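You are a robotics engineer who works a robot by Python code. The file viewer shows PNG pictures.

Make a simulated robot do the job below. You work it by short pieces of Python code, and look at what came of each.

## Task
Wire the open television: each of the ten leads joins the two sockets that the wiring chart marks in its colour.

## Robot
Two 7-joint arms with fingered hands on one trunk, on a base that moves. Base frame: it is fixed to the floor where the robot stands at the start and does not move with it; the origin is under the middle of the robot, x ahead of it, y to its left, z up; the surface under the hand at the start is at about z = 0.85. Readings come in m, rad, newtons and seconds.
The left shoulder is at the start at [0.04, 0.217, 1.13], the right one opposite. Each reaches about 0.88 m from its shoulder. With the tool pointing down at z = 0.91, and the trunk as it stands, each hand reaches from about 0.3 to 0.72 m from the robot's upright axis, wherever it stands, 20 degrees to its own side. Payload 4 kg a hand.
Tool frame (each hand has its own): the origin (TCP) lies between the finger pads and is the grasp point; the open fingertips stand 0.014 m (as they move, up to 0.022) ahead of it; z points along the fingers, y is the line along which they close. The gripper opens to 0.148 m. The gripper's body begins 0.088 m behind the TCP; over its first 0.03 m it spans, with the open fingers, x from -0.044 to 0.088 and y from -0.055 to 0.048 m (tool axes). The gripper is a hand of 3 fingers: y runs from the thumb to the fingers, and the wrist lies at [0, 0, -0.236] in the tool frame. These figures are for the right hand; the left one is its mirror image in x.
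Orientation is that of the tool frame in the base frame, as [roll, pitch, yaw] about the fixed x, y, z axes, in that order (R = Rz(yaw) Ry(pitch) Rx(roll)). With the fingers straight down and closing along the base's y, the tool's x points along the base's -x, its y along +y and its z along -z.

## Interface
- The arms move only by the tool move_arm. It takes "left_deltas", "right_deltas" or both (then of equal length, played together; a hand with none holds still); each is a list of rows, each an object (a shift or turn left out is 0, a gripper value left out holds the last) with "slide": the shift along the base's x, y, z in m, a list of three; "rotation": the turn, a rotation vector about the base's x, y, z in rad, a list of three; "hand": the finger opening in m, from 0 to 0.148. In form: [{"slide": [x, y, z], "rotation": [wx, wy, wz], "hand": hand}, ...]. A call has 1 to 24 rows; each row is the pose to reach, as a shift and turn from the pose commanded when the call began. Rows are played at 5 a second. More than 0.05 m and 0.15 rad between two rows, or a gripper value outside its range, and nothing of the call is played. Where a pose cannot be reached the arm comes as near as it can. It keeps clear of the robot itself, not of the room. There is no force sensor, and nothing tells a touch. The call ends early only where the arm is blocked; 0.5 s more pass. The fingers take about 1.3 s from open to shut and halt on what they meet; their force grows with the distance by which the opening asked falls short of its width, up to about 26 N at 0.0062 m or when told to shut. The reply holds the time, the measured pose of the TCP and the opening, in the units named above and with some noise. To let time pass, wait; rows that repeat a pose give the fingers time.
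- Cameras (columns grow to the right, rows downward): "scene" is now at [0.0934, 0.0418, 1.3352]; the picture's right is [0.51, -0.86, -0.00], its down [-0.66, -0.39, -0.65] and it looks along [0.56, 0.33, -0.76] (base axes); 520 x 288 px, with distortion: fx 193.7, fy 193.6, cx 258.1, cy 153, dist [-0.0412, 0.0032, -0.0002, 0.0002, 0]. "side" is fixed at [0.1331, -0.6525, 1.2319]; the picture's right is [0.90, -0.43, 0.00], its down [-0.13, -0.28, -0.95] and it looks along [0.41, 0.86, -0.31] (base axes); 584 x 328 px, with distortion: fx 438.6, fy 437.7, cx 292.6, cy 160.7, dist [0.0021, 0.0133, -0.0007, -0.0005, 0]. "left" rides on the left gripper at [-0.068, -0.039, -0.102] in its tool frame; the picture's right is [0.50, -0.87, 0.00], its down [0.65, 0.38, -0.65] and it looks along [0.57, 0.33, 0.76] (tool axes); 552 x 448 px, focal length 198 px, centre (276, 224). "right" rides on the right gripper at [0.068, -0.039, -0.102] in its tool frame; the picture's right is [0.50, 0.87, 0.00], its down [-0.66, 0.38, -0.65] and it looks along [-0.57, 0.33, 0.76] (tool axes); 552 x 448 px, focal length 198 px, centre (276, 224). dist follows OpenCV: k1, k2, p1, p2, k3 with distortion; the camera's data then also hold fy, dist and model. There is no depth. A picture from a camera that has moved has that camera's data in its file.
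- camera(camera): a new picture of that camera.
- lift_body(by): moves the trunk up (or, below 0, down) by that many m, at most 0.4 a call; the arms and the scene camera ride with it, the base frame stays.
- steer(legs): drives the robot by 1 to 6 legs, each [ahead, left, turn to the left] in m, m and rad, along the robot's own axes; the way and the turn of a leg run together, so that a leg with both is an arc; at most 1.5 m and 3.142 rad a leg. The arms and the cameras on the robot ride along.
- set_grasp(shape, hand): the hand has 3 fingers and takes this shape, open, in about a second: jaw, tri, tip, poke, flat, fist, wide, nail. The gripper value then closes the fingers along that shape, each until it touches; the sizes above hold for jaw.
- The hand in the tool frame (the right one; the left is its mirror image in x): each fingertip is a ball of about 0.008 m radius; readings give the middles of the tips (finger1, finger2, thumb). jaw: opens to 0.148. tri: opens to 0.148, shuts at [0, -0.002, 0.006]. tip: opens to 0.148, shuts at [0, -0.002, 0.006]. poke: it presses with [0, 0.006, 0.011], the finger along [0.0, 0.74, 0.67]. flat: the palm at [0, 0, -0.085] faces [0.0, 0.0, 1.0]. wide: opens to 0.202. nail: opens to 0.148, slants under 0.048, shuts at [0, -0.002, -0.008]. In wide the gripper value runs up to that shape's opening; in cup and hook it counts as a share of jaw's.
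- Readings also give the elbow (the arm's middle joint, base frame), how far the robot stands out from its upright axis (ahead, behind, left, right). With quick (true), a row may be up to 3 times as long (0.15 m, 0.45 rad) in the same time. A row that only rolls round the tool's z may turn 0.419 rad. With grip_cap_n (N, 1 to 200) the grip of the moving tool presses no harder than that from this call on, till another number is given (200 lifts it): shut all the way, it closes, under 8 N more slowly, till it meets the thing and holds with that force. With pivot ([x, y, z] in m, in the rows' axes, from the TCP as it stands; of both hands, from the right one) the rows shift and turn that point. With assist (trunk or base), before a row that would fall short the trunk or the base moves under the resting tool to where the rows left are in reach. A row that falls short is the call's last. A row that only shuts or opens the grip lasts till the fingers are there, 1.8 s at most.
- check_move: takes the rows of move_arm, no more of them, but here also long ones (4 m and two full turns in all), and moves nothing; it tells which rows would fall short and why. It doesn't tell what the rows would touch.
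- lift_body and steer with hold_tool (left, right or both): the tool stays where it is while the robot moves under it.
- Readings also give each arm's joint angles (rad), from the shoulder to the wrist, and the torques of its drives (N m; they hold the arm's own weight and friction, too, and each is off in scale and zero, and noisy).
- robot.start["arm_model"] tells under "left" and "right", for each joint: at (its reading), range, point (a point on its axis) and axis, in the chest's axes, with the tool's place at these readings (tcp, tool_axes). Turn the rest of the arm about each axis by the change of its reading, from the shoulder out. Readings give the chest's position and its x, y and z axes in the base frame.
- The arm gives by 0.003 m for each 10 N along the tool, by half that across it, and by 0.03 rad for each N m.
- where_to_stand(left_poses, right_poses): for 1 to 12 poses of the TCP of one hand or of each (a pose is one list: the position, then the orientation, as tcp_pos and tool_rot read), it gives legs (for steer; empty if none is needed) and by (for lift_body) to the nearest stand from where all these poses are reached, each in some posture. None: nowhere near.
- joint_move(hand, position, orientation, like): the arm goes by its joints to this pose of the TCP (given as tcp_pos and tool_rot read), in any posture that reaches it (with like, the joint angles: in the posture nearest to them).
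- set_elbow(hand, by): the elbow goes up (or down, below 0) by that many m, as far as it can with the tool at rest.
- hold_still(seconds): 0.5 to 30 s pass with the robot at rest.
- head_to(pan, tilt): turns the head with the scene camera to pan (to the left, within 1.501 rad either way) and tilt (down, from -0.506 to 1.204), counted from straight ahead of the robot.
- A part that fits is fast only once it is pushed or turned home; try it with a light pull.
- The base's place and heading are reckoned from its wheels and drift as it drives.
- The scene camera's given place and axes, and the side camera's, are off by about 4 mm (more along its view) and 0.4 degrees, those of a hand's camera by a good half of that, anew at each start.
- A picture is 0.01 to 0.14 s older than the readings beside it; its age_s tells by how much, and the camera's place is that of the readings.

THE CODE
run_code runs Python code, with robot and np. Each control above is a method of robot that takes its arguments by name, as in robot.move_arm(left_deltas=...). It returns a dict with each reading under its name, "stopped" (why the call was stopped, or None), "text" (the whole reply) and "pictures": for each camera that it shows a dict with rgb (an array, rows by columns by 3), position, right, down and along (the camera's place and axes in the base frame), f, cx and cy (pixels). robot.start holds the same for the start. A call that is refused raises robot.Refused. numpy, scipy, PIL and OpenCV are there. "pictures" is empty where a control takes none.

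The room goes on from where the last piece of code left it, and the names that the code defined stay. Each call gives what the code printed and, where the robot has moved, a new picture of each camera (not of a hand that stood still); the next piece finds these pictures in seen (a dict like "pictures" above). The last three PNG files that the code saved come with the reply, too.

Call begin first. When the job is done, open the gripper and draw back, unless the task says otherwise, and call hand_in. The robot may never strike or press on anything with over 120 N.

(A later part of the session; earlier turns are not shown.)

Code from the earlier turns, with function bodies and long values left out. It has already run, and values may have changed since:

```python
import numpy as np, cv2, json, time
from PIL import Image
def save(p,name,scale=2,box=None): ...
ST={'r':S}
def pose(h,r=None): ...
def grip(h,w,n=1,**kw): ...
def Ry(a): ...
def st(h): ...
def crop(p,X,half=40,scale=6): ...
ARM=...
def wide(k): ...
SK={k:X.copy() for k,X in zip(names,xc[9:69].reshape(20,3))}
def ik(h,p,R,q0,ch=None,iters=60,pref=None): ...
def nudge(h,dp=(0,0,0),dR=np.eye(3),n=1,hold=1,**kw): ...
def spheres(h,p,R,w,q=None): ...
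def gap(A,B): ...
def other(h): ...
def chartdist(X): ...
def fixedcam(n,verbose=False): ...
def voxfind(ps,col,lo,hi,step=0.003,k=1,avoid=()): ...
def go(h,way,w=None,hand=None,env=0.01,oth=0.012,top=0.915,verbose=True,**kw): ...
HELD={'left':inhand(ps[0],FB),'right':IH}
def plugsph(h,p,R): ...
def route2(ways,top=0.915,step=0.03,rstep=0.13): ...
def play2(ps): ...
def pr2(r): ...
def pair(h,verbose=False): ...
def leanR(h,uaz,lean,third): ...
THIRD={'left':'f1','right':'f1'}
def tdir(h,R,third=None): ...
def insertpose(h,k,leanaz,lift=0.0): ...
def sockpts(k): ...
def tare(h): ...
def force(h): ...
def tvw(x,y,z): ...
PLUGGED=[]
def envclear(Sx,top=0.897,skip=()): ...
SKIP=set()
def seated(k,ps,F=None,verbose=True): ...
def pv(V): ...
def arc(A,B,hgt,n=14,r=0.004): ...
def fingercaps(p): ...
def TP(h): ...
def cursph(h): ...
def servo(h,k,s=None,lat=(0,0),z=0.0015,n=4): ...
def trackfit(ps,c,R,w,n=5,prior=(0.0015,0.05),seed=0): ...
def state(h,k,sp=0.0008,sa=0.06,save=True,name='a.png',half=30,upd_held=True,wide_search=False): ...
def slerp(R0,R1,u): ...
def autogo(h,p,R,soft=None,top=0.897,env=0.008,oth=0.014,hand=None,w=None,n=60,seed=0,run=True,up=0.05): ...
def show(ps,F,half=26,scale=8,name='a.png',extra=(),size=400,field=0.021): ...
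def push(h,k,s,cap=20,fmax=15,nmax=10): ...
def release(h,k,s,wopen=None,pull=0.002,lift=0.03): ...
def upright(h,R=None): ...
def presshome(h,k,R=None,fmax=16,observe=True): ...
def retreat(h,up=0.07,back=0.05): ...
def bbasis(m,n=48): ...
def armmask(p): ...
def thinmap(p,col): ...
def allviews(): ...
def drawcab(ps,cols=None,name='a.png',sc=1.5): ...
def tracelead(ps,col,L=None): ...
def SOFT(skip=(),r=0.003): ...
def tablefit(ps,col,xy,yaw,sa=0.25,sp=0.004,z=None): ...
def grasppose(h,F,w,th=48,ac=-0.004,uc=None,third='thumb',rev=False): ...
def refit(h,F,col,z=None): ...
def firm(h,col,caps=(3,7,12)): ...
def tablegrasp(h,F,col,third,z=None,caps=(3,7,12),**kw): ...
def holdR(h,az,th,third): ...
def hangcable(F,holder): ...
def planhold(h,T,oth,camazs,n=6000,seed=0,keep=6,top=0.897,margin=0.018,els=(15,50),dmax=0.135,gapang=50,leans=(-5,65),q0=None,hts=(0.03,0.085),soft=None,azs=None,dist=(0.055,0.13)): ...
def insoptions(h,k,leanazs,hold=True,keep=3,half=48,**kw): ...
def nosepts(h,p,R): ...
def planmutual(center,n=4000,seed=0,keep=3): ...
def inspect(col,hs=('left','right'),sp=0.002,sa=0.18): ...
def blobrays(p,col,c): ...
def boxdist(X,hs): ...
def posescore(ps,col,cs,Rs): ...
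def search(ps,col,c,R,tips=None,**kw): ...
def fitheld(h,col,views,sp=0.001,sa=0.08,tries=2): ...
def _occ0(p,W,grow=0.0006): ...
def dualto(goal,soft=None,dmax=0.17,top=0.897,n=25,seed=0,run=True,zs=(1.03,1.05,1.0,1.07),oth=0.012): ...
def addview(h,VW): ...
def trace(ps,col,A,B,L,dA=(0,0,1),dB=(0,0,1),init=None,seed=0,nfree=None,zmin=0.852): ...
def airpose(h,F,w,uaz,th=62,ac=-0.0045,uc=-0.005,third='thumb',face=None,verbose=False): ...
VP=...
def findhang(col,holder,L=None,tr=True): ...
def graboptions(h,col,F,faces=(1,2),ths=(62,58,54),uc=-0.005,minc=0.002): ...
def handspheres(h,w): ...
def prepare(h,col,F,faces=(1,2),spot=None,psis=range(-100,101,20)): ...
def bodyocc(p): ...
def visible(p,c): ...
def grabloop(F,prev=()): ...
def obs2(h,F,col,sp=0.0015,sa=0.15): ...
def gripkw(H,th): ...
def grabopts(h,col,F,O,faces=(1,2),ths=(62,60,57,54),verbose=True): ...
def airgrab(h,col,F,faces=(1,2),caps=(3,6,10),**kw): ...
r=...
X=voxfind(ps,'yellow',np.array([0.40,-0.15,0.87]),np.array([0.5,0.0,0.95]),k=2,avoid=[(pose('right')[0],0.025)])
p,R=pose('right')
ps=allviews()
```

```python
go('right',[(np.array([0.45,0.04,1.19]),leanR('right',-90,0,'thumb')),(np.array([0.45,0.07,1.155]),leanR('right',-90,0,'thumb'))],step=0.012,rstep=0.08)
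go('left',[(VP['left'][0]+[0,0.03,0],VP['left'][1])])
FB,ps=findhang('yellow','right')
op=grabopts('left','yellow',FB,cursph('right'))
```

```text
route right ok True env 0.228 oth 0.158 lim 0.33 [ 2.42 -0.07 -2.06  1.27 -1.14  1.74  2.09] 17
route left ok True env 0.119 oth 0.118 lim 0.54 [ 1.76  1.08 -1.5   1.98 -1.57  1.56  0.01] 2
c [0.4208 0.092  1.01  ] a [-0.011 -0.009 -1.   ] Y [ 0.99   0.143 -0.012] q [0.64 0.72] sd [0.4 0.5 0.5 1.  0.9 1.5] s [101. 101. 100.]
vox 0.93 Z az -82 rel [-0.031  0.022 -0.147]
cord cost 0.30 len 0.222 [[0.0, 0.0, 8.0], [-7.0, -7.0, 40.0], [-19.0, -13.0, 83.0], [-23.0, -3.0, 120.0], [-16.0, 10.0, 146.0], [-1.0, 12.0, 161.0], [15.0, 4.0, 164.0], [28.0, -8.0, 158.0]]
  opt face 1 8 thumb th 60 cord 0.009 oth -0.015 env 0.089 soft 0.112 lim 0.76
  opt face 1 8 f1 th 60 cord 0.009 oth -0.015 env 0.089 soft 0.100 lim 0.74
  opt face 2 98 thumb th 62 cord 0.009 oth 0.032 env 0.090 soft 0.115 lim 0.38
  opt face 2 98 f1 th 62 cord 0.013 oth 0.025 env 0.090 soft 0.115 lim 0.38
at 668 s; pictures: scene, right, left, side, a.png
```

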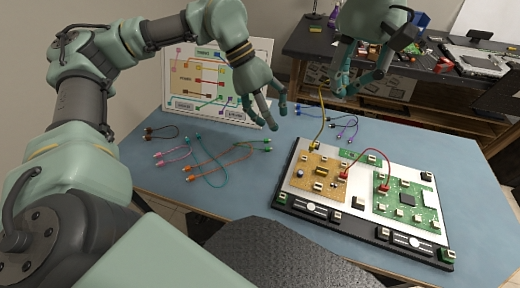

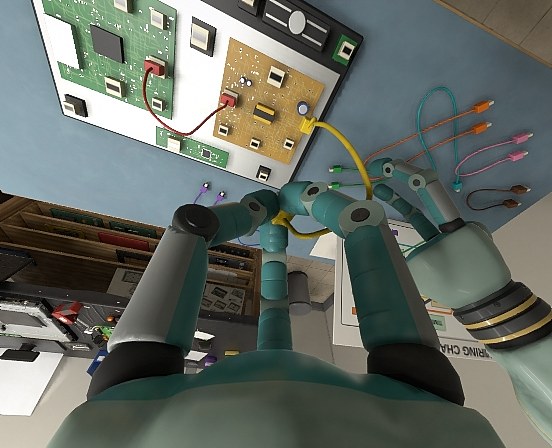

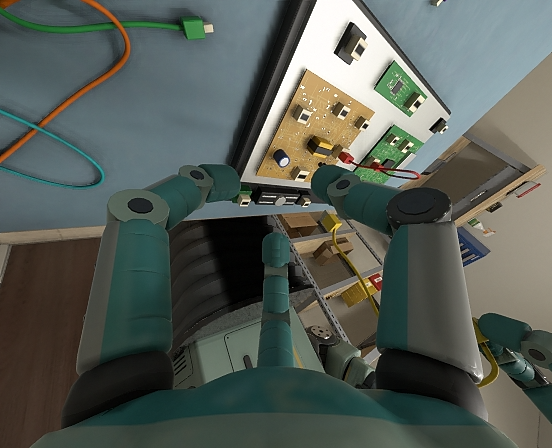

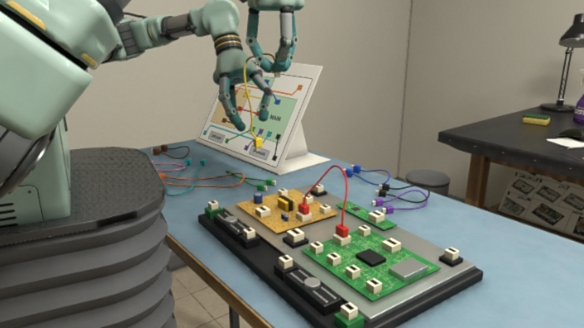

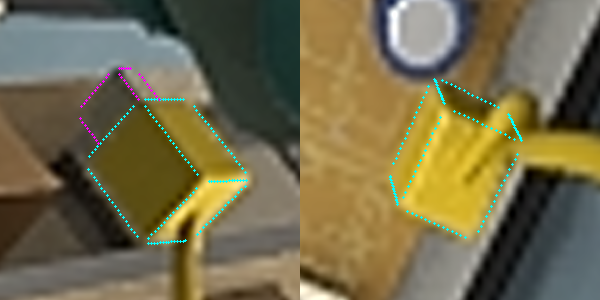

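```python
def fakeheld(h,col,face,third,th=66):
    w=wide(col); F=dict(c=np.zeros(3),R=Ry(90)); u=F['R'][:,face]; H=[0,0.010 if w else 0.007,0.006][face]; Wd=[0,0.006,0.010 if w else 0.007][face]
    p,R=airpose(h,F,w,np.degrees(np.arctan2(u[1],u[0])),third=third,face=face,th=th,ac=-0.004,uc=-0.001)
    return (R.T@(F['c']-p),R.T@F['R']),2*Wd+0.002
def evalgrips(h,k,th=66,faces=(1,2),thirds=('thumb','f1')):
    old=HELD[h],THIRD[h]; out=[]; soft=SOFT()
    try:
        for face in faces:
            for third in thirds:
                THIRD[h]=third; HELD[h],w=fakeheld(h,k[:-1],face,third,th)
                for la in ((99,-81) if face==1 else (9,189)):
                    pI,RI,yd=insertpose(h,k,la); best=None
                    for q7 in (0,2,-2):
                        qq=np.array([1.8,0.5,-1.7,1.7,-1.7,1.6,q7]); q,e=ik(h,pI,RI,qq,iters=50)
                        if e<1e-3:
                            lim=np.minimum(q-ARM[h]['lo'],ARM[h]['hi']-q).min()
                            if best is None or lim>best[0]: best=(lim,q)
                    if best is None: print(' ',k,h,'face',face,third,'lean',la,'no ik'); continue
                    Sx=spheres(h,pI,RI,w,best[1]); SKIP.add(k); e=envclear(Sx,0.89).min(); SKIP.discard(k)
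                    print(' ',k,h,'face',face,third,'lean',la,'env %.4f soft %.3f lim %.2f q7 %.1f'%(e,gap(Sx,soft),best[0],best[1][6]))
    finally: HELD[h],THIRD[h]=old
evalgrips('left','yellowA')
```

```text
yellowA left face 1 thumb lean 99 env 0.0028 soft -0.001 lim 0.44 q7 2.6
  yellowA left face 1 thumb lean -81 env 0.0028 soft -0.021 lim 0.24 q7 -0.9
  yellowA left face 1 f1 lean 99 env 0.0028 soft -0.001 lim 0.80 q7 0.5
  yellowA left face 1 f1 lean -81 env 0.0028 soft -0.021 lim 0.05 q7 2.9
  yellowA left face 2 thumb lean 9 env 0.0021 soft 0.016 lim 0.44 q7 0.3
  yellowA left face 2 thumb lean 189 env -0.0074 soft -0.009 lim 0.55 q7 -1.7
  yellowA left face 2 f1 lean 9 env 0.0021 soft 0.016 lim 0.43 q7 -1.8
  yellowA left face 2 f1 lean 189 env -0.0074 soft -0.009 lim 0.48 q7 2.5
at 668 s; pictures: none, as the robot has not moved
```

```python
F=airgrab('left','yellow',FB,faces=(2,),ths=(60,57))
```

```text
opt face 2 98 thumb th 60 cord 0.012 oth 0.037 env 0.088 soft 0.115 lim 0.37
  opt face 2 98 f1 th 60 cord 0.013 oth 0.028 env 0.088 soft 0.115 lim 0.37
chosen face 2 98 f1 {'th': 60, 'ac': -0.005, 'uc': -0.0035}
autogo left try 0 env 0.112 oth 0.051 [ 1.77  1.02 -1.49  2.14 -1.6   1.44  0.34] 2
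   pre 3 [0.86 0.71 0.61] [ 0.   1.9 -0.6]
   views 3 3 q [0.79 0.74 0.57 0.86 0.71 0.62] lat 0.2 rot 2 1view depth 2.3 moved [-0.  -0.1 -0.2] err [-0.8 -8.6 -3.2] [ 0.   0.4 -0.2]
   views 3 3 q [0.55 0.64 0.55 0.84 0.67 0.62] lat 0.1 rot 3 1view depth 2.2 moved [-0.   0.1  0.1] err [-0.9 -0.3  1.3] [-0.7 -0.3 -0.7]
   views 3 3 q [0.54 0.71 0.57 0.84 0.67 0.63] lat 0.2 rot 3 1view depth 1.5 moved [-0.   0.   0.1] err [ 0.6 -0.  -0.1] [ 0.4 -0.5  0.7]
   cap 3 w 0.0112 r [ 6.3 16.3 14.7] z [5.4 5.  6.3]
   cap 6 w 0.0103 r [ 4.3 17.3 14.7] z [4.7 5.8 6.3]
   cap 10 w 0.0111 r [ 5.  14.9 12.4] z [4.4 4.6 5.5]
c [0.4196 0.0899 1.0117] a [ 0.023 -0.298 -0.954] Y [-1.    -0.018 -0.018] q [0.67 0.49] sd [0.5 0.6 0.4 0.7 1.2 2.5] s [57. 57.]
   w 0.0111 tips [[-0.4, 0.9, 12.1], [-2.7, 12.3, -1.0], [-2.0, -11.4, 2.2]] r [ 5.  14.9 12.4] theta 77
at 682 s; pictures: scene, left, side, a.png
```

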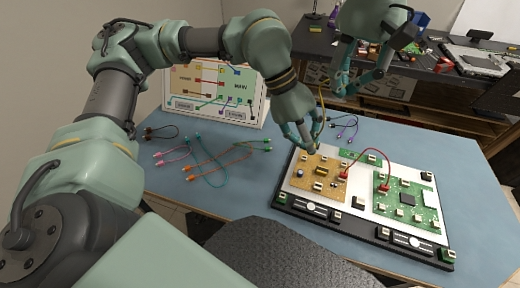

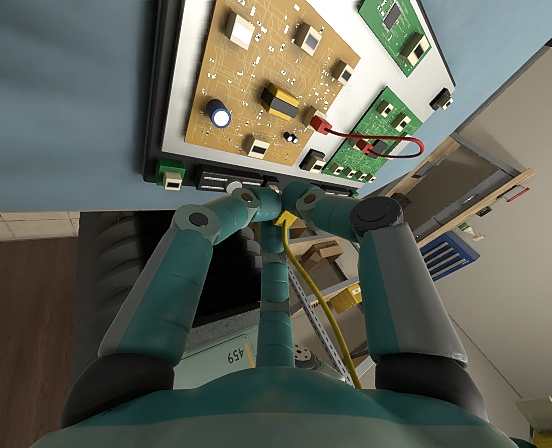

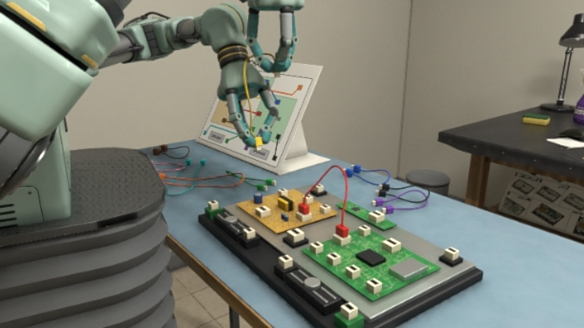

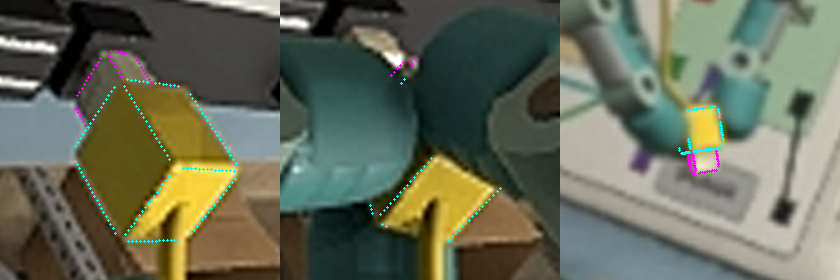

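```python
def gapang(h,p,R,to):
    g=-tdir(h,R); d=to-p; d=d-R[:,2]*(d@R[:,2]); return np.degrees(np.arccos(np.clip(g@d/np.linalg.norm(d),-1,1)))
def pairto(goal,soft=None,dmax=0.14,top=0.897,n=20,seed=0,run=True,zs=(1.05,1.03,1.07,1.0),oth=0.012,amax=110):
    rng=np.random.default_rng(seed); cur={h:pose(h) for h in goal}; best=None; last=None; U=np.array([0,0,1.])
    s0=cur['left'][0]-cur['right'][0]; s1=goal['left'][0]-goal['right'][0]; a0,a1=[np.arctan2(s[1],s[0]) for s in(s0,s1)]; a0,a1=[(a+np.pi/2)%(2*np.pi)-np.pi/2 for a in (a0,a1)]
    d0,d1=np.hypot(*s0[:2]),np.hypot(*s1[:2]); m0=(cur['left'][0]+cur['right'][0])/2; m1=(goal['left'][0]+goal['right'][0])/2; dmax=max(dmax,np.linalg.norm(s0)+0.003,np.linalg.norm(s1)+0.003)
    for i in range(n):
        z=zs[i%len(zs)]; bump=0 if i<2 else rng.uniform(0,0.035); j=rng.normal(size=3)*0.015*(i>=4)*[1,1,0]; ways={'left':[],'right':[]}; pw={h:(1 if i<4 else np.exp(rng.normal()*0.4)) for h in goal}; K=max(2,int(abs(a1-a0)/0.5)+1)
        za=max(m0[2],z-0.01); zb=max(m1[2],z)
        for u in np.linspace(0,1,K+1):
            a=a0+(a1-a0)*u; d=d0+(d1-d0)*u+bump*np.sin(np.pi*u); m=m0+(m1-m0)*u+j*np.sin(np.pi*u); m[2]=za+(zb-za)*u; s=np.array([d*np.cos(a),d*np.sin(a),s0[2]+(s1[2]-s0[2])*u])
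            if u==0 and za<=m0[2]: continue
            for h,sg in(('left',1),('right',-1)): ways[h].append((m+sg*s/2,slerp(cur[h][1],goal[h][1],u**pw[h])))
        for h in goal: ways[h]+=[(goal[h][0]+U*min(0.025,zb-m1[2]),goal[h][1]),goal[h]]
        r=route2(ways,top=top,step=0.02,rstep=0.1)
        if not r['ok']: continue
        gs=1; ga=0
        for (pl,Rl),(pr,Rr) in zip(r['ps']['left'],r['ps']['right']):
            ga=max(ga,gapang('left',pl,Rl,pr),gapang('right',pr,Rr,pl))
        if soft is not None:
            for h in goal:
                for p,R in r['ps'][h][:-1]: gs=min(gs,gap(np.vstack([spheres(h,p,R,TP(h)),plugsph(h,p,R)]),soft))
        r['soft']=gs; r['ga']=ga; last=r
        if r['oth']>oth and min(r['env'].values())>0.004 and r['dist']<dmax and ga<amax:
            sc=min(gs,0.006)*10-0.0005*len(r['ps']['left'])
            if best is None or sc>best[0]: best=(sc,r)
            if gs>0.004 or i>=7: break
    if best is None:
        if last: pr2(last); print('gap angle',last['ga'])
        raise RuntimeError('no pair route')
    r=best[1]; pr2(r); print('soft %.3f gapang %.0f n %d'%(r['soft'],r['ga'],len(r['ps']['left'])))
    if run: play2(r['ps']); print('w',ST['r']['left_width'],ST['r']['right_width'])
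    return r
M=planmutual(np.array([0.45,0.04,1.06]))
for m in M: print(round(m[0],3),m[1]); pr2(m[3])
play2(M[0][3]['ps']); inspect('yellow',sp=0.0012,sa=0.1)
```

```text
235 mutual candidates
Traceback (most recent call last):
  File "code111", line 37, in <module>
    play2(M[0][3]['ps']); inspect('yellow',sp=0.0012,sa=0.1)
          ~^^^
IndexError: list index out of range
at 682 s; pictures: none, as the robot has not moved
```

```python
def unstack(holder,lean=25):
    g=other(holder); pg,Rg=pose(g); gd=-tdir(g,Rg)*[1,1,0]; gd/=np.linalg.norm(gd); side=np.array([0,-1. if holder=='right' else 1.,0]); d=gd+side; d/=np.linalg.norm(d); az=np.degrees(np.arctan2(d[1],d[0]))
    p,R=pose(holder); R1=leanR(holder,az,lean,THIRD[holder]); d0=np.linalg.norm(p-pg)
    way=[(pg+d*d0*0.6+[0,0,d0*0.76],slerp(R,R1,0.7)),(pg+d*0.105+[0,0,0.04],R1)]
    go(holder,way,step=0.015,rstep=0.09,oth=0.008)
unstack('right')
M=planmutual(np.array([0.44,0.04,1.05]))
for m in M: print(round(m[0],3),m[1]); pr2(m[3])
play2(M[0][3]['ps']); inspect('yellow',sp=0.0012,sa=0.1)
```

```text
route right ok True env 0.125 oth 0.032 lim 0.59 [ 2.19  0.47 -1.98  1.92 -1.17  1.07  2.4 ] 10
240 mutual candidates
0.276 {'left': array([0.4468, 0.0902, 1.05  ]), 'right': array([ 0.4332, -0.0102,  1.05  ])}
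route2 True None {'left': np.float64(0.098), 'right': np.float64(0.126)} oth 0.027 dist 0.112 {'left': [1.94, 0.53, -1.69, 1.69, -1.55, 1.84, -1.1], 'right': [2.22, 0.48, -1.93, 2.16, -1.7, 1.02, -2.36]}
0.284 {'left': array([0.4349, 0.0928, 1.0552]), 'right': array([ 0.4451, -0.0128,  1.0448])}
route2 True None {'left': np.float64(0.098), 'right': np.float64(0.118)} oth 0.045 dist 0.112 {'left': [1.92, 0.62, -1.62, 1.8, -1.54, 1.75, -0.73], 'right': [2.17, 0.62, -2.0, 2.24, -1.83, 0.73, -2.33]}
0.289 {'left': array([0.4549, 0.0884, 1.0372]), 'right': array([ 0.4251, -0.0084,  1.0628])}
route2 True None {'left': np.float64(0.097), 'right': np.float64(0.132)} oth 0.033 dist 0.112 {'left': [1.86, 0.51, -1.68, 1.53, -1.49, 1.93, -1.34], 'right': [2.22, 0.36, -1.85, 2.01, -1.58, 1.33, -2.74]}
left q [0.61 0.7 ] [132, 56] [112. 112. 112.] tips [[-1.0, -0.1, 10.7], [-1.9, 13.8, -0.2], [-2.4, -11.5, 1.1]] theta 75 moved [-0.2  0.1  0.1] [-4.7 -2.2  1.3]
right q [0.86 0.59] [91, 32] [138. 140. 138.] tips [[-2.9, -11.7, 1.5], [-3.2, 10.8, 0.6], [-1.6, -2.5, 11.6]] theta 78 moved [-0.9  0.5 -0. ] [ 0.7  2.2 -0.5]
at 695 s; pictures: scene, right, left, side, a.png
```

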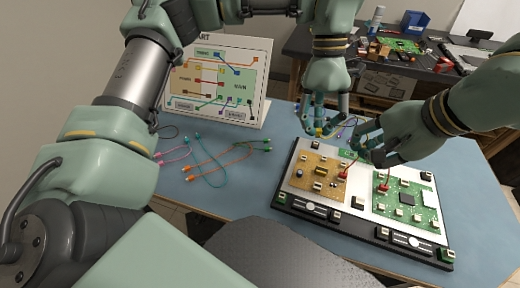

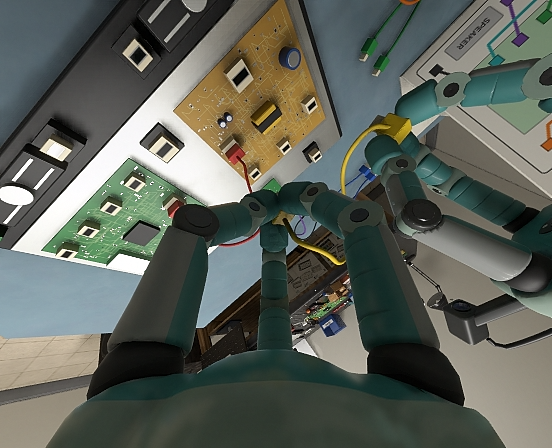

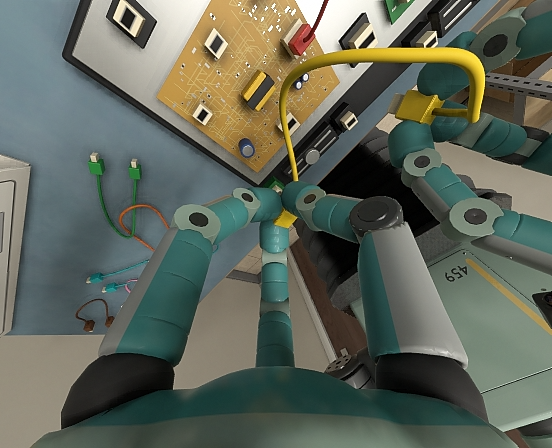

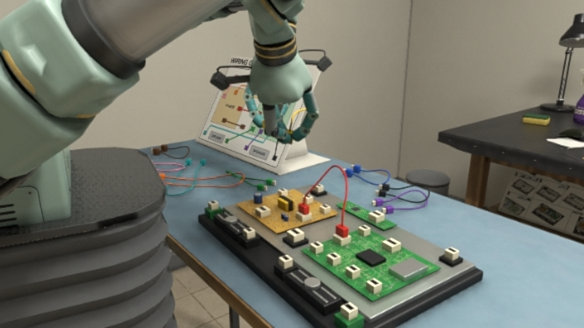

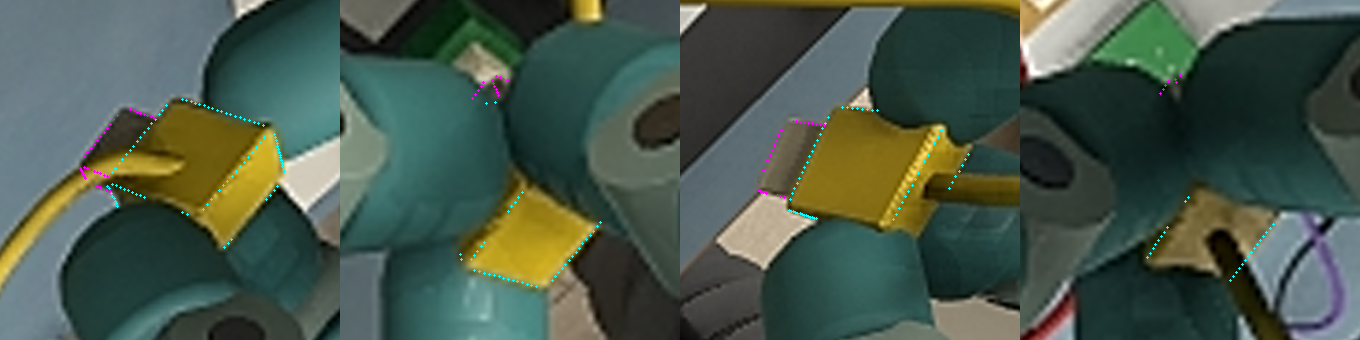

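```python
v,o,pt,Rt=pair('left'); print(ST['r']['left_width'],np.round(TP('left')*1000,1),np.round(np.hypot(*TP('left')[:,:2].T)*1000,1))
c=pt+Rt@HELD['left'][0]; sd=fixedcam('side'); sc=fixedcam('scene')
Image.fromarray(np.hstack([crop(o,c,36,6),crop(v,c,36,6),crop(sd,c,18,12),crop(sc,c,18,12)])).save('a.png')
```

```text
0.0114 [[ -3.    2.2   3.9]
 [ 13.1   9.2   5.3]
 [  0.  -12.4   5.5]] [ 3.7 16.  12.4]
at 696 s; pictures: scene, side, a.png
```

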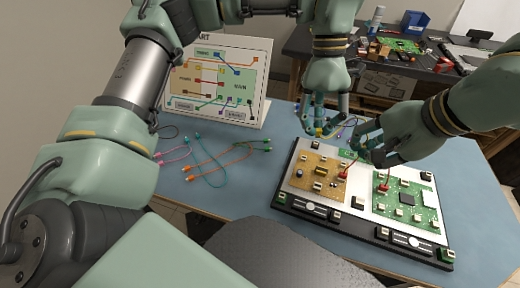

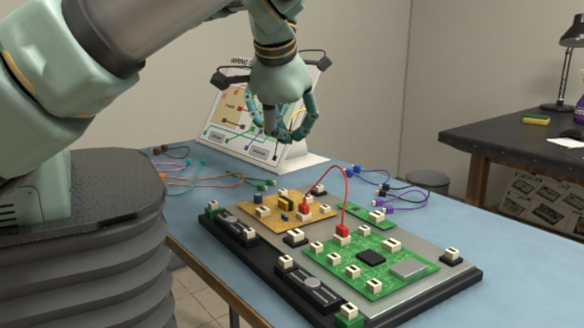

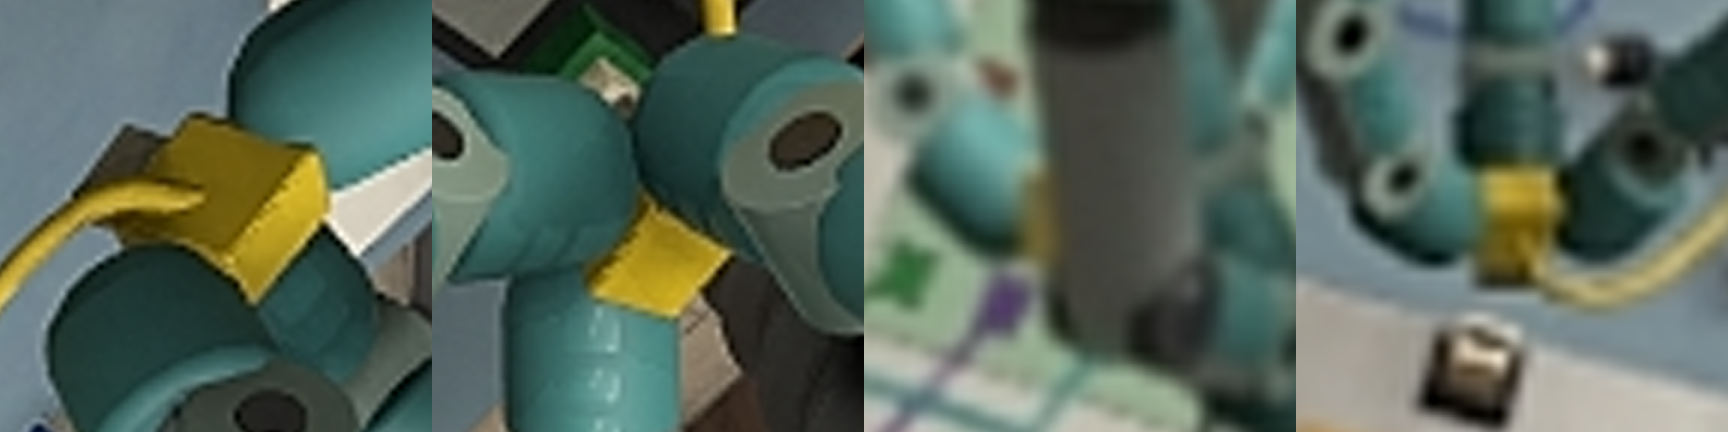

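```python
IO=insoptions('right','yellowB',[9],els=(15,38),keep=3,half=60,dmax=0.125)
IO2=insoptions('left','yellowA',[9],els=(15,38),keep=3,half=60,dmax=0.125)
def tryroutes(h,opt,nmax=2,**kw):
    pI,RI,V=opt
    for c in V[:nmax]:
        try: return pairto({h:(pI+[0,0,0.013],RI),other(h):(c[1],c[2])},SOFT(),run=False,**kw),c
        except RuntimeError as e: print(e)
    return None,None
r1,c1=tryroutes('right',IO[9]); r2,c2=tryroutes('left',IO2[9])
```

```text
lean 9 env 0.0086 lim 0.24 soft 0.008 [ 1.94  0.18 -2.32  1.25 -1.24  1.52  0.16]
     0.16 [ 0.4552 -0.1624  0.9316] [ 1.91 -0.23 -1.95  1.89 -2.56  1.56  2.29] {'camaz': 167, 'el': 37, 'dist': 0.176, 'az': -143, 'uaz': -193, 'lean': 41, 'roll': 22, 'uv': [329.0, 64.0], 'pen': 0.0}
     0.161 [ 0.4397 -0.1576  0.9275] [ 1.69 -0.13 -1.72  1.87 -2.63  1.8   2.  ] {'camaz': 166, 'el': 36, 'dist': 0.183, 'az': -150, 'uaz': -195, 'lean': 32, 'roll': 16, 'uv': [371.0, 78.0], 'pen': 0.0}
     0.165 [ 0.4578 -0.1326  0.9328] [ 1.92 -0.05 -1.99  2.04 -2.57  1.32  2.28] {'camaz': 147, 'el': 37, 'dist': 0.171, 'az': -159, 'uaz': -207, 'lean': 39, 'roll': 16, 'uv': [324.0, 94.0], 'pen': 0.0}
lean 9 env 0.0080 lim 0.54 soft 0.007 [ 1.7   0.14 -1.83  1.16 -1.65  1.78 -1.51]
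     0.154 [ 0.4427 -0.063   0.9316] [ 2.03  0.12 -2.16  2.39 -2.66  1.73 -0.78] {'camaz': 171, 'el': 37, 'dist': 0.175, 'az': -139, 'uaz': -189, 'lean': 41, 'roll': 22, 'uv': [329.0, 64.0], 'pen': 0.0}
     0.159 [ 0.4304 -0.014   0.9326] [ 2.06 -0.29 -2.15  2.01 -2.28  1.91 -0.72] {'camaz': 140, 'el': 28, 'dist': 0.175, 'az': -169, 'uaz': -218, 'lean': 50, 'roll': 10, 'uv': [322.0, 87.0], 'pen': 0.0}
     0.159 [ 0.4155 -0.0168  0.9371] [ 2.07 -0.3  -2.13  2.05 -2.25  1.93 -0.68] {'camaz': 143, 'el': 28, 'dist': 0.185, 'az': -169, 'uaz': -219, 'lean': 49, 'roll': 10, 'uv': [331.0, 66.0], 'pen': 0.0}
route2 True None {'left': np.float64(0.016), 'right': np.float64(0.013)} oth 0.015 dist 0.113 {'left': [1.72, -0.17, -1.8, 1.89, -2.78, 1.83, 2.04], 'right': [1.85, 0.26, -2.08, 1.24, -1.52, 1.71, 0.18]}
gap angle 179.88189020053525
no pair route
route2 True None {'left': np.float64(0.013), 'right': np.float64(0.013)} oth 0.017 dist 0.120 {'left': [1.72, -0.14, -1.74, 1.87, -2.59, 1.76, 2.04], 'right': [1.85, 0.26, -2.08, 1.24, -1.52, 1.71, 0.18]}
gap angle 179.55532808452327
no pair route
route2 True None {'left': np.float64(0.011), 'right': np.float64(0.017)} oth 0.032 dist 0.107 {'left': [1.72, 0.14, -1.82, 1.16, -1.65, 1.81, -1.52], 'right': [2.1, 0.07, -2.23, 2.39, -2.61, 1.61, -0.67]}
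soft -0.003 gapang 80 n 18
at 696 s; pictures: none, as the robot has not moved
```

```python
play2(r2['ps']); print(ST['r']['left_width'],ST['r']['right_width']); tare('left')
s=state('left','yellowA',sp=0.0012,sa=0.08,wide_search=True); st('left'); print(gap(cursph('left'),cursph('right')))
```

```text
0.0114 0.0076
tip [-0.5  0.3  4.4] tilt [-3.3 -1. ] yaw 0.7 q [0.64 0.79] [120, 52] ref 6 3 slip [ 0.4 -0.5  0.6] [-1.5  3.   0.8] tz 25.4 F [ 0.1 -0.5 -1.2]
left tcp [0.527  0.0047 0.9211] z [-0.2506 -0.0802 -0.9648] y [ 0.3134  0.9362 -0.1593] w 0.0114 q [1.723, 0.131, -1.829, 1.152, -1.646, 1.803, -1.522] err [ 0.4273  1.0573 -1.5953]
0.050964577559310324
at 701 s; pictures: scene, right, left, side, a.png
```

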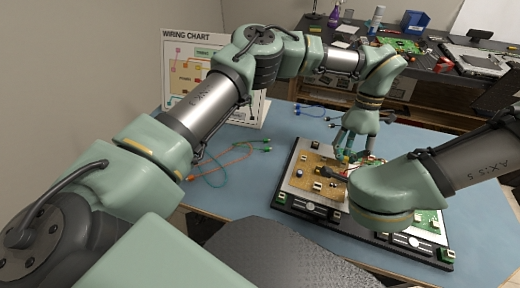

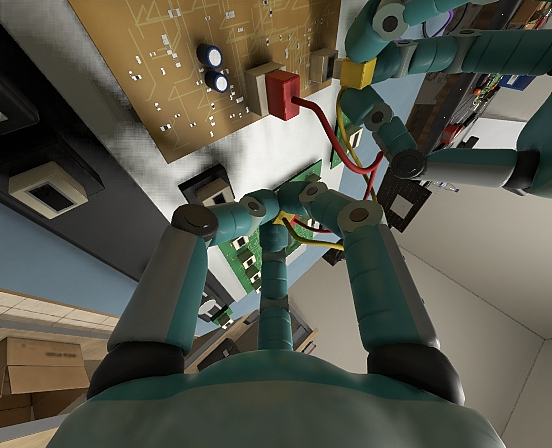

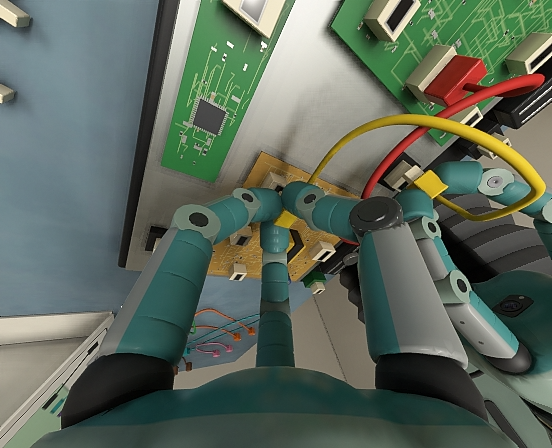

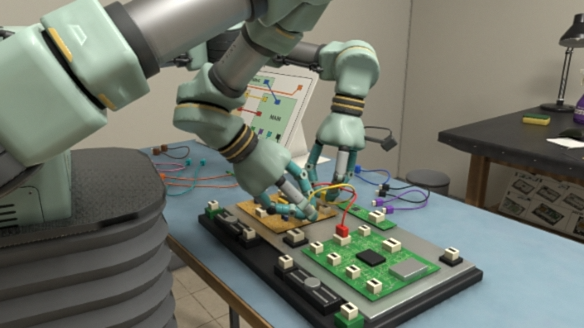

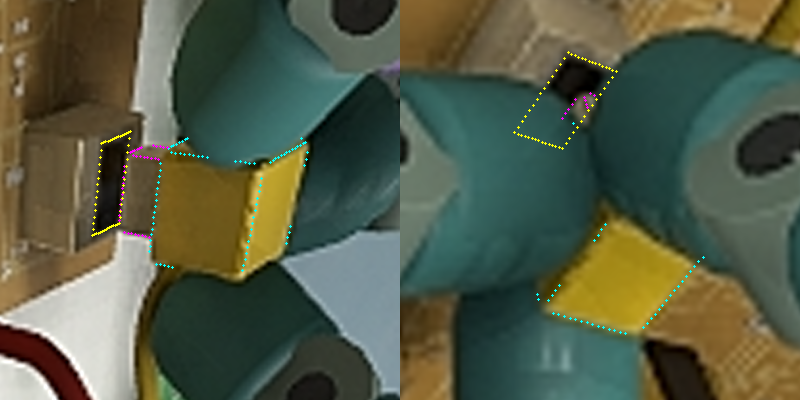

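```python
s=servo('left','yellowA',s)
s=push('left','yellowA',s,cap=0,fmax=13)
```

```text
tip [-0.3 -0.6  1.5] tilt [0.2 0.4] yaw 0.6 q [0.66 0.7 ] [128, 53] ref 4 3 slip [-0.4  0.1 -0.3] [ 0.7 -0.4  0.4] tz 23.2 F [ 0.  -0.1 -0.6]
tip [-0.3 -0.6  1.4] tilt [-0.   0.4] yaw -0.3 q [0.72 0.69] [121, 55] ref 4 3 slip [ 0.1  0.1 -0. ] [-0.   0.2 -0.8] tz 23.1 F [ 0.1  0.2 -0.5]
tip [0.9 0.  1.1] tilt [0.3 0.5] yaw -0.1 q [0.68 0.69] [126, 55] ref 4 3 slip [ 0.1 -0.4  0.3] [ 0.1 -0.4  0.1] tz 22.6 F [-0.   0.2 -0.9]
tip [ 0.1 -0.1  2. ] tilt [0.2 0.3] yaw 0.1 q [0.67 0.7 ] [125, 53] ref 4 3 slip [-0.3  0.4 -0.5] [-0.1  0.2  0.2] tz 23.9 F [ 0.1  0.  -0.7]
[[-1.2, 0.0, 10.8], [-1.5, 13.2, 0.0], [-2.1, -11.3, 1.0]]
tip [ 0.1  0.1 -0.2] tilt [-0.   0.5] yaw 1.2 q [0.6 0.8] [113, 46] ref 4 3 slip [ 0.  -0.3  0.4] [0.  0.2 1.1] tz 21.3 F [-0.1  0.5  0.7]
tip [ 0.3 -0.8 -2.1] tilt [-0.5 -1.3] yaw 0.8 q [0.64 0.81] [103, 47] ref 4 3 slip [ 0.1 -0.2  0.3] [-1.8  0.2 -0.4] tz 19.1 F [-0.3  0.   3.8]
tip [ 0.3 -0.1 -3.4] tilt [-0.7  2. ] yaw 0.5 q [0.68 0.86] [91, 36] ref 4 5 slip [-0.2  0.4  0.3] [ 2.1  0.4 -0.4] tz 17.4 F [0.1 0.3 5.9]
tip [ 0.3 -0.2 -4.4] tilt [0.4 0.8] yaw 0.8 q [0.76 0.86] [106, 50] ref 4 5 slip [-0.3  0.2  0.5] [ 0.5 -0.8  0.3] tz 15.9 F [1.  0.7 7.9]
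tip [ 0.1 -0.  -8.1] tilt [0.2 0.4] yaw 1.0 q [0.79 0.76] [91, 55] ref 4 5 slip [-0.3  0.1  0.2] [-0.5  0.1  0.2] tz 12.1 F [1.2 0.6 6.5]
tip [-0.   0.2 -8.6] tilt [-0.7  0.9] yaw 1.0 q [0.74 0.77] [95, 57] ref 4 4 slip [-0.3 -0.2  0.5] [ 0.5  0.9 -0.1] tz 11.0 F [1.4 0.5 8.8]
tip [ 0.   0.2 -8.6] tilt [-0.3  0.7] yaw 0.9 q [0.79 0.76] [101, 66] ref 4 4 slip [-0.7 -0.2  1.1] [-0.  -0.3 -0.1] tz 9.9 F [ 2.6 -0.5 12.3]
[[-0.1, -0.7, 10.5], [0.5, 13.4, 1.8], [1.1, -11.4, 2.5]]
at 720 s; pictures: scene, left, side, b.png, a.png
```

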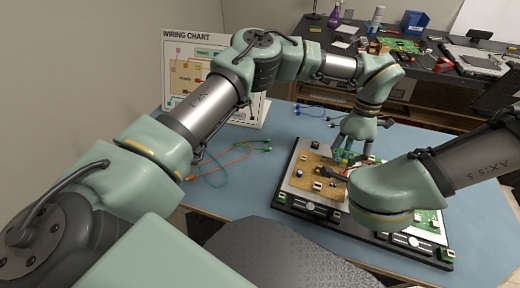

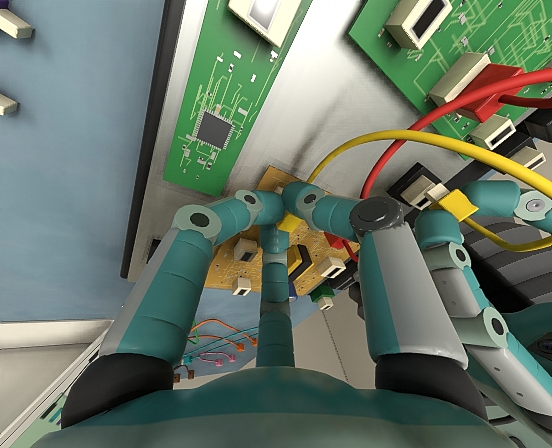

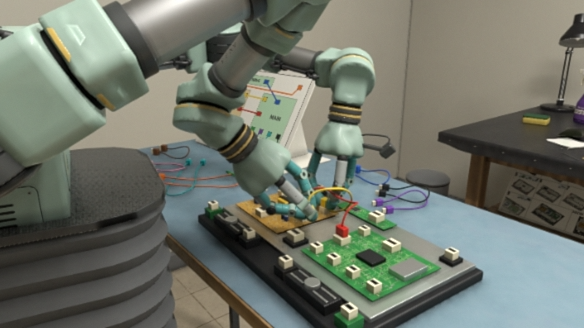

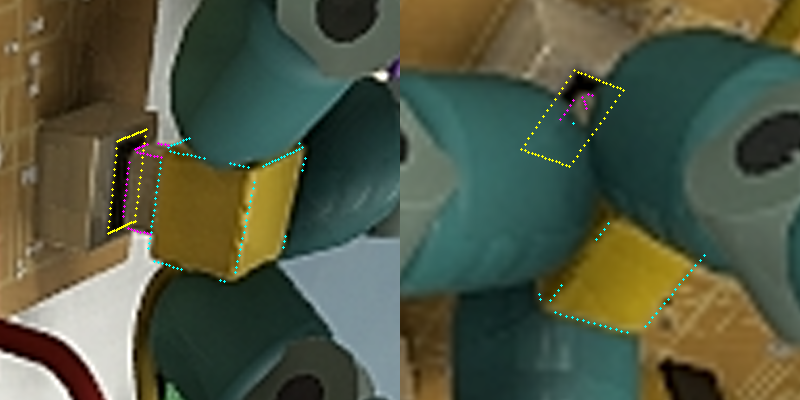

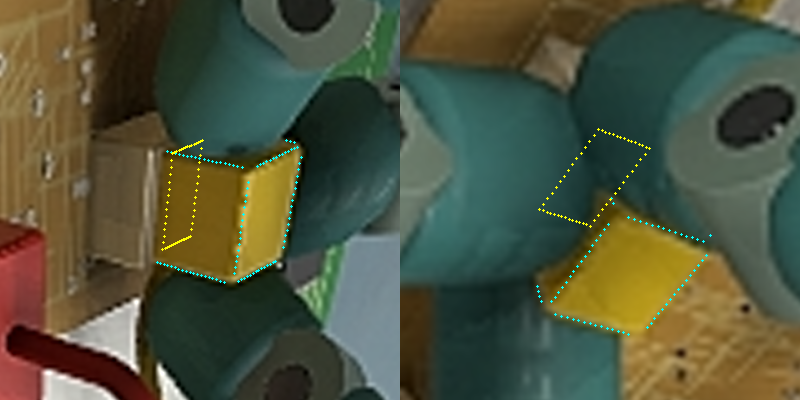

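```python
def release(h,k,s,wopen=None,pullN=1.5):
    log=[]; Fz=max(0,s['force'][2]); nudge(h,[0,0,0.0003*Fz],n=2,hold=2); Fz=force(h)[2]; log.append(Fz)
    for i in range(4):
        if Fz<-pullN: break
        nudge(h,[0,0,0.0015],hold=2); Fz=force(h)[2]; log.append(Fz)
    print('unload/pull F',np.round(log,1))
    grip(h,wopen or (0.034 if wide(k) else 0.027)); nudge(h,[0,0,0.012],n=3,hold=1)
    v,o,pt,Rt=pair(h); F=seated(k,[o,v]); show([o,v],F,extra=[(sockpts(k),(255,255,0))]); HELD[h]=None
    if k not in PLUGGED: PLUGGED.append(k)
    return F
F=release('left','yellowA',s)
```

```text
unload/pull F [ 6.3  4.1  2.6 -0.9 -1.7]
yellowA tip [ 0.    0.03 -8.3 ] tilt [0.7 0.2] q [0.67 0.62] ref [4, 5]
at 730 s; pictures: scene, left, side, a.png
```

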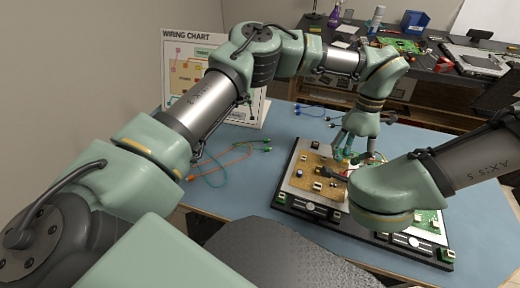

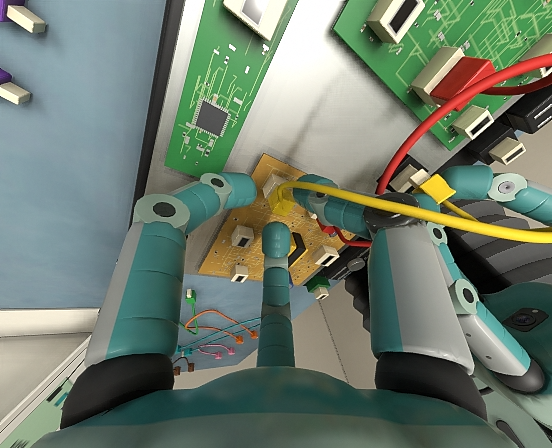

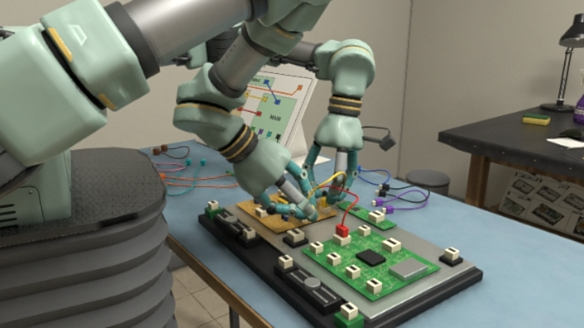

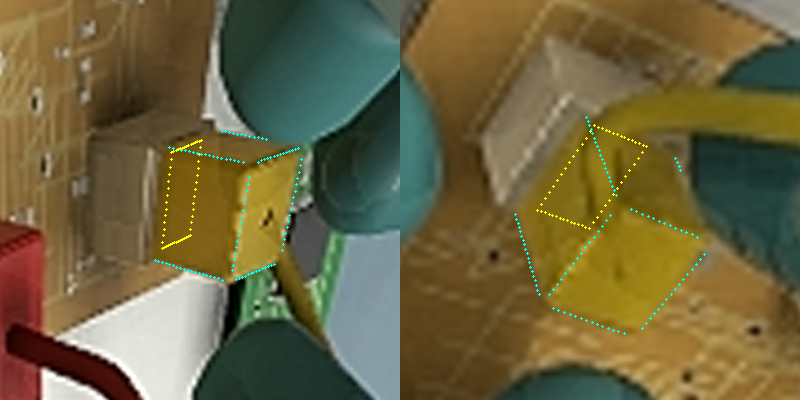

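```python
p,R=pose('left'); go('left',[(p+[0,0,0.02],R),(p+[0.01,0.03,0.07],R),(p+[0.0,0.12,0.11],R)],top=0.896,env=-0.002,oth=0.008,step=0.012)
ps=allviews(); print(ST['r']['right_width'])
pa,Ra=pose('right'); c,Rp=HELD['right']
C,cst,_=trace(ps,'yellow',SK['yellowA']+[0,0,0.016],pa+Ra@(c-Rp[:,0]*0.008),0.22,(0.5,-0.8,0.1),-Ra@Rp[:,0],zmin=0.88); print(cst,np.round(C[::5],3))
save(ps[3],'a.png',4,(250,150,400,260))
```

```text
route left ok True env 0.011 oth 0.048 lim 0.69 [ 1.96  0.4  -1.88  1.31 -1.63  1.97 -1.71] 16
0.008
0.39743239050058454 [[ 0.518  0.003  0.912]
 [ 0.519 -0.     0.928]
 [ 0.508  0.004  0.959]
 [ 0.494 -0.004  0.985]
 [ 0.479 -0.023  0.997]
 [ 0.465 -0.043  0.995]
 [ 0.454 -0.058  0.981]
 [ 0.446 -0.067  0.965]
 [ 0.443 -0.069  0.951]
 [ 0.445 -0.068  0.939]]
at 735 s; pictures: scene, left, side, a.png
```

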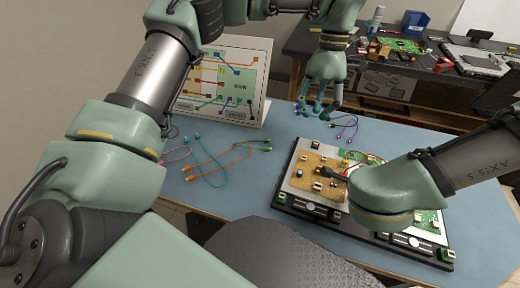

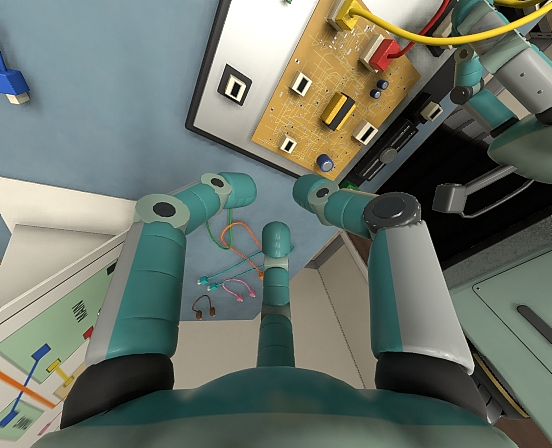

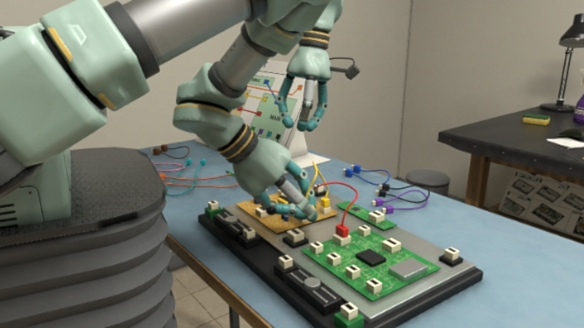

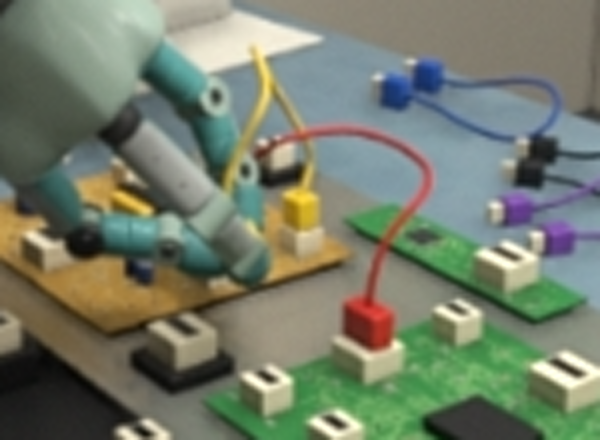

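```python
p,R=pose('right'); top=np.array([0.495,-0.02,1.04])
go('left',[(VP['left'][0]+[0,0.04,0.0],VP['left'][1])],verbose=False)
go('right',[(p+[0,0,0.04],R),(np.array([0.47,-0.04,1.02]),leanR('right',171,10,'thumb')),(top,leanR('right',150,0,'thumb')),(top,leanR('right',90,0,'thumb'))],top=0.897,env=0.005,step=0.012,rstep=0.08)
print(ST['r']['right_width'])
go('right',[(top+[0.01,-0.01,0],leanR('right',20,0,'thumb'))],top=0.897,step=0.012,rstep=0.08)
ps=allviews(); print(ST['r']['right_width']); tracelead(ps,'red'); drawcab(ps,['red'])
```

```text
route right ok True env 0.025 oth 0.136 lim 0.52 [ 2.17  0.18 -2.04  1.52 -1.4   1.55 -0.91] 33
0.0085
route right ok True env 0.117 oth 0.174 lim 0.46 [ 2.19  0.17 -2.11  1.5  -1.35  1.52  0.26] 16
0.0078
red cost 0.26 len 0.216 top [ 0.502 -0.03   0.958]
at 753 s; pictures: scene, right, left, side, a.png
```

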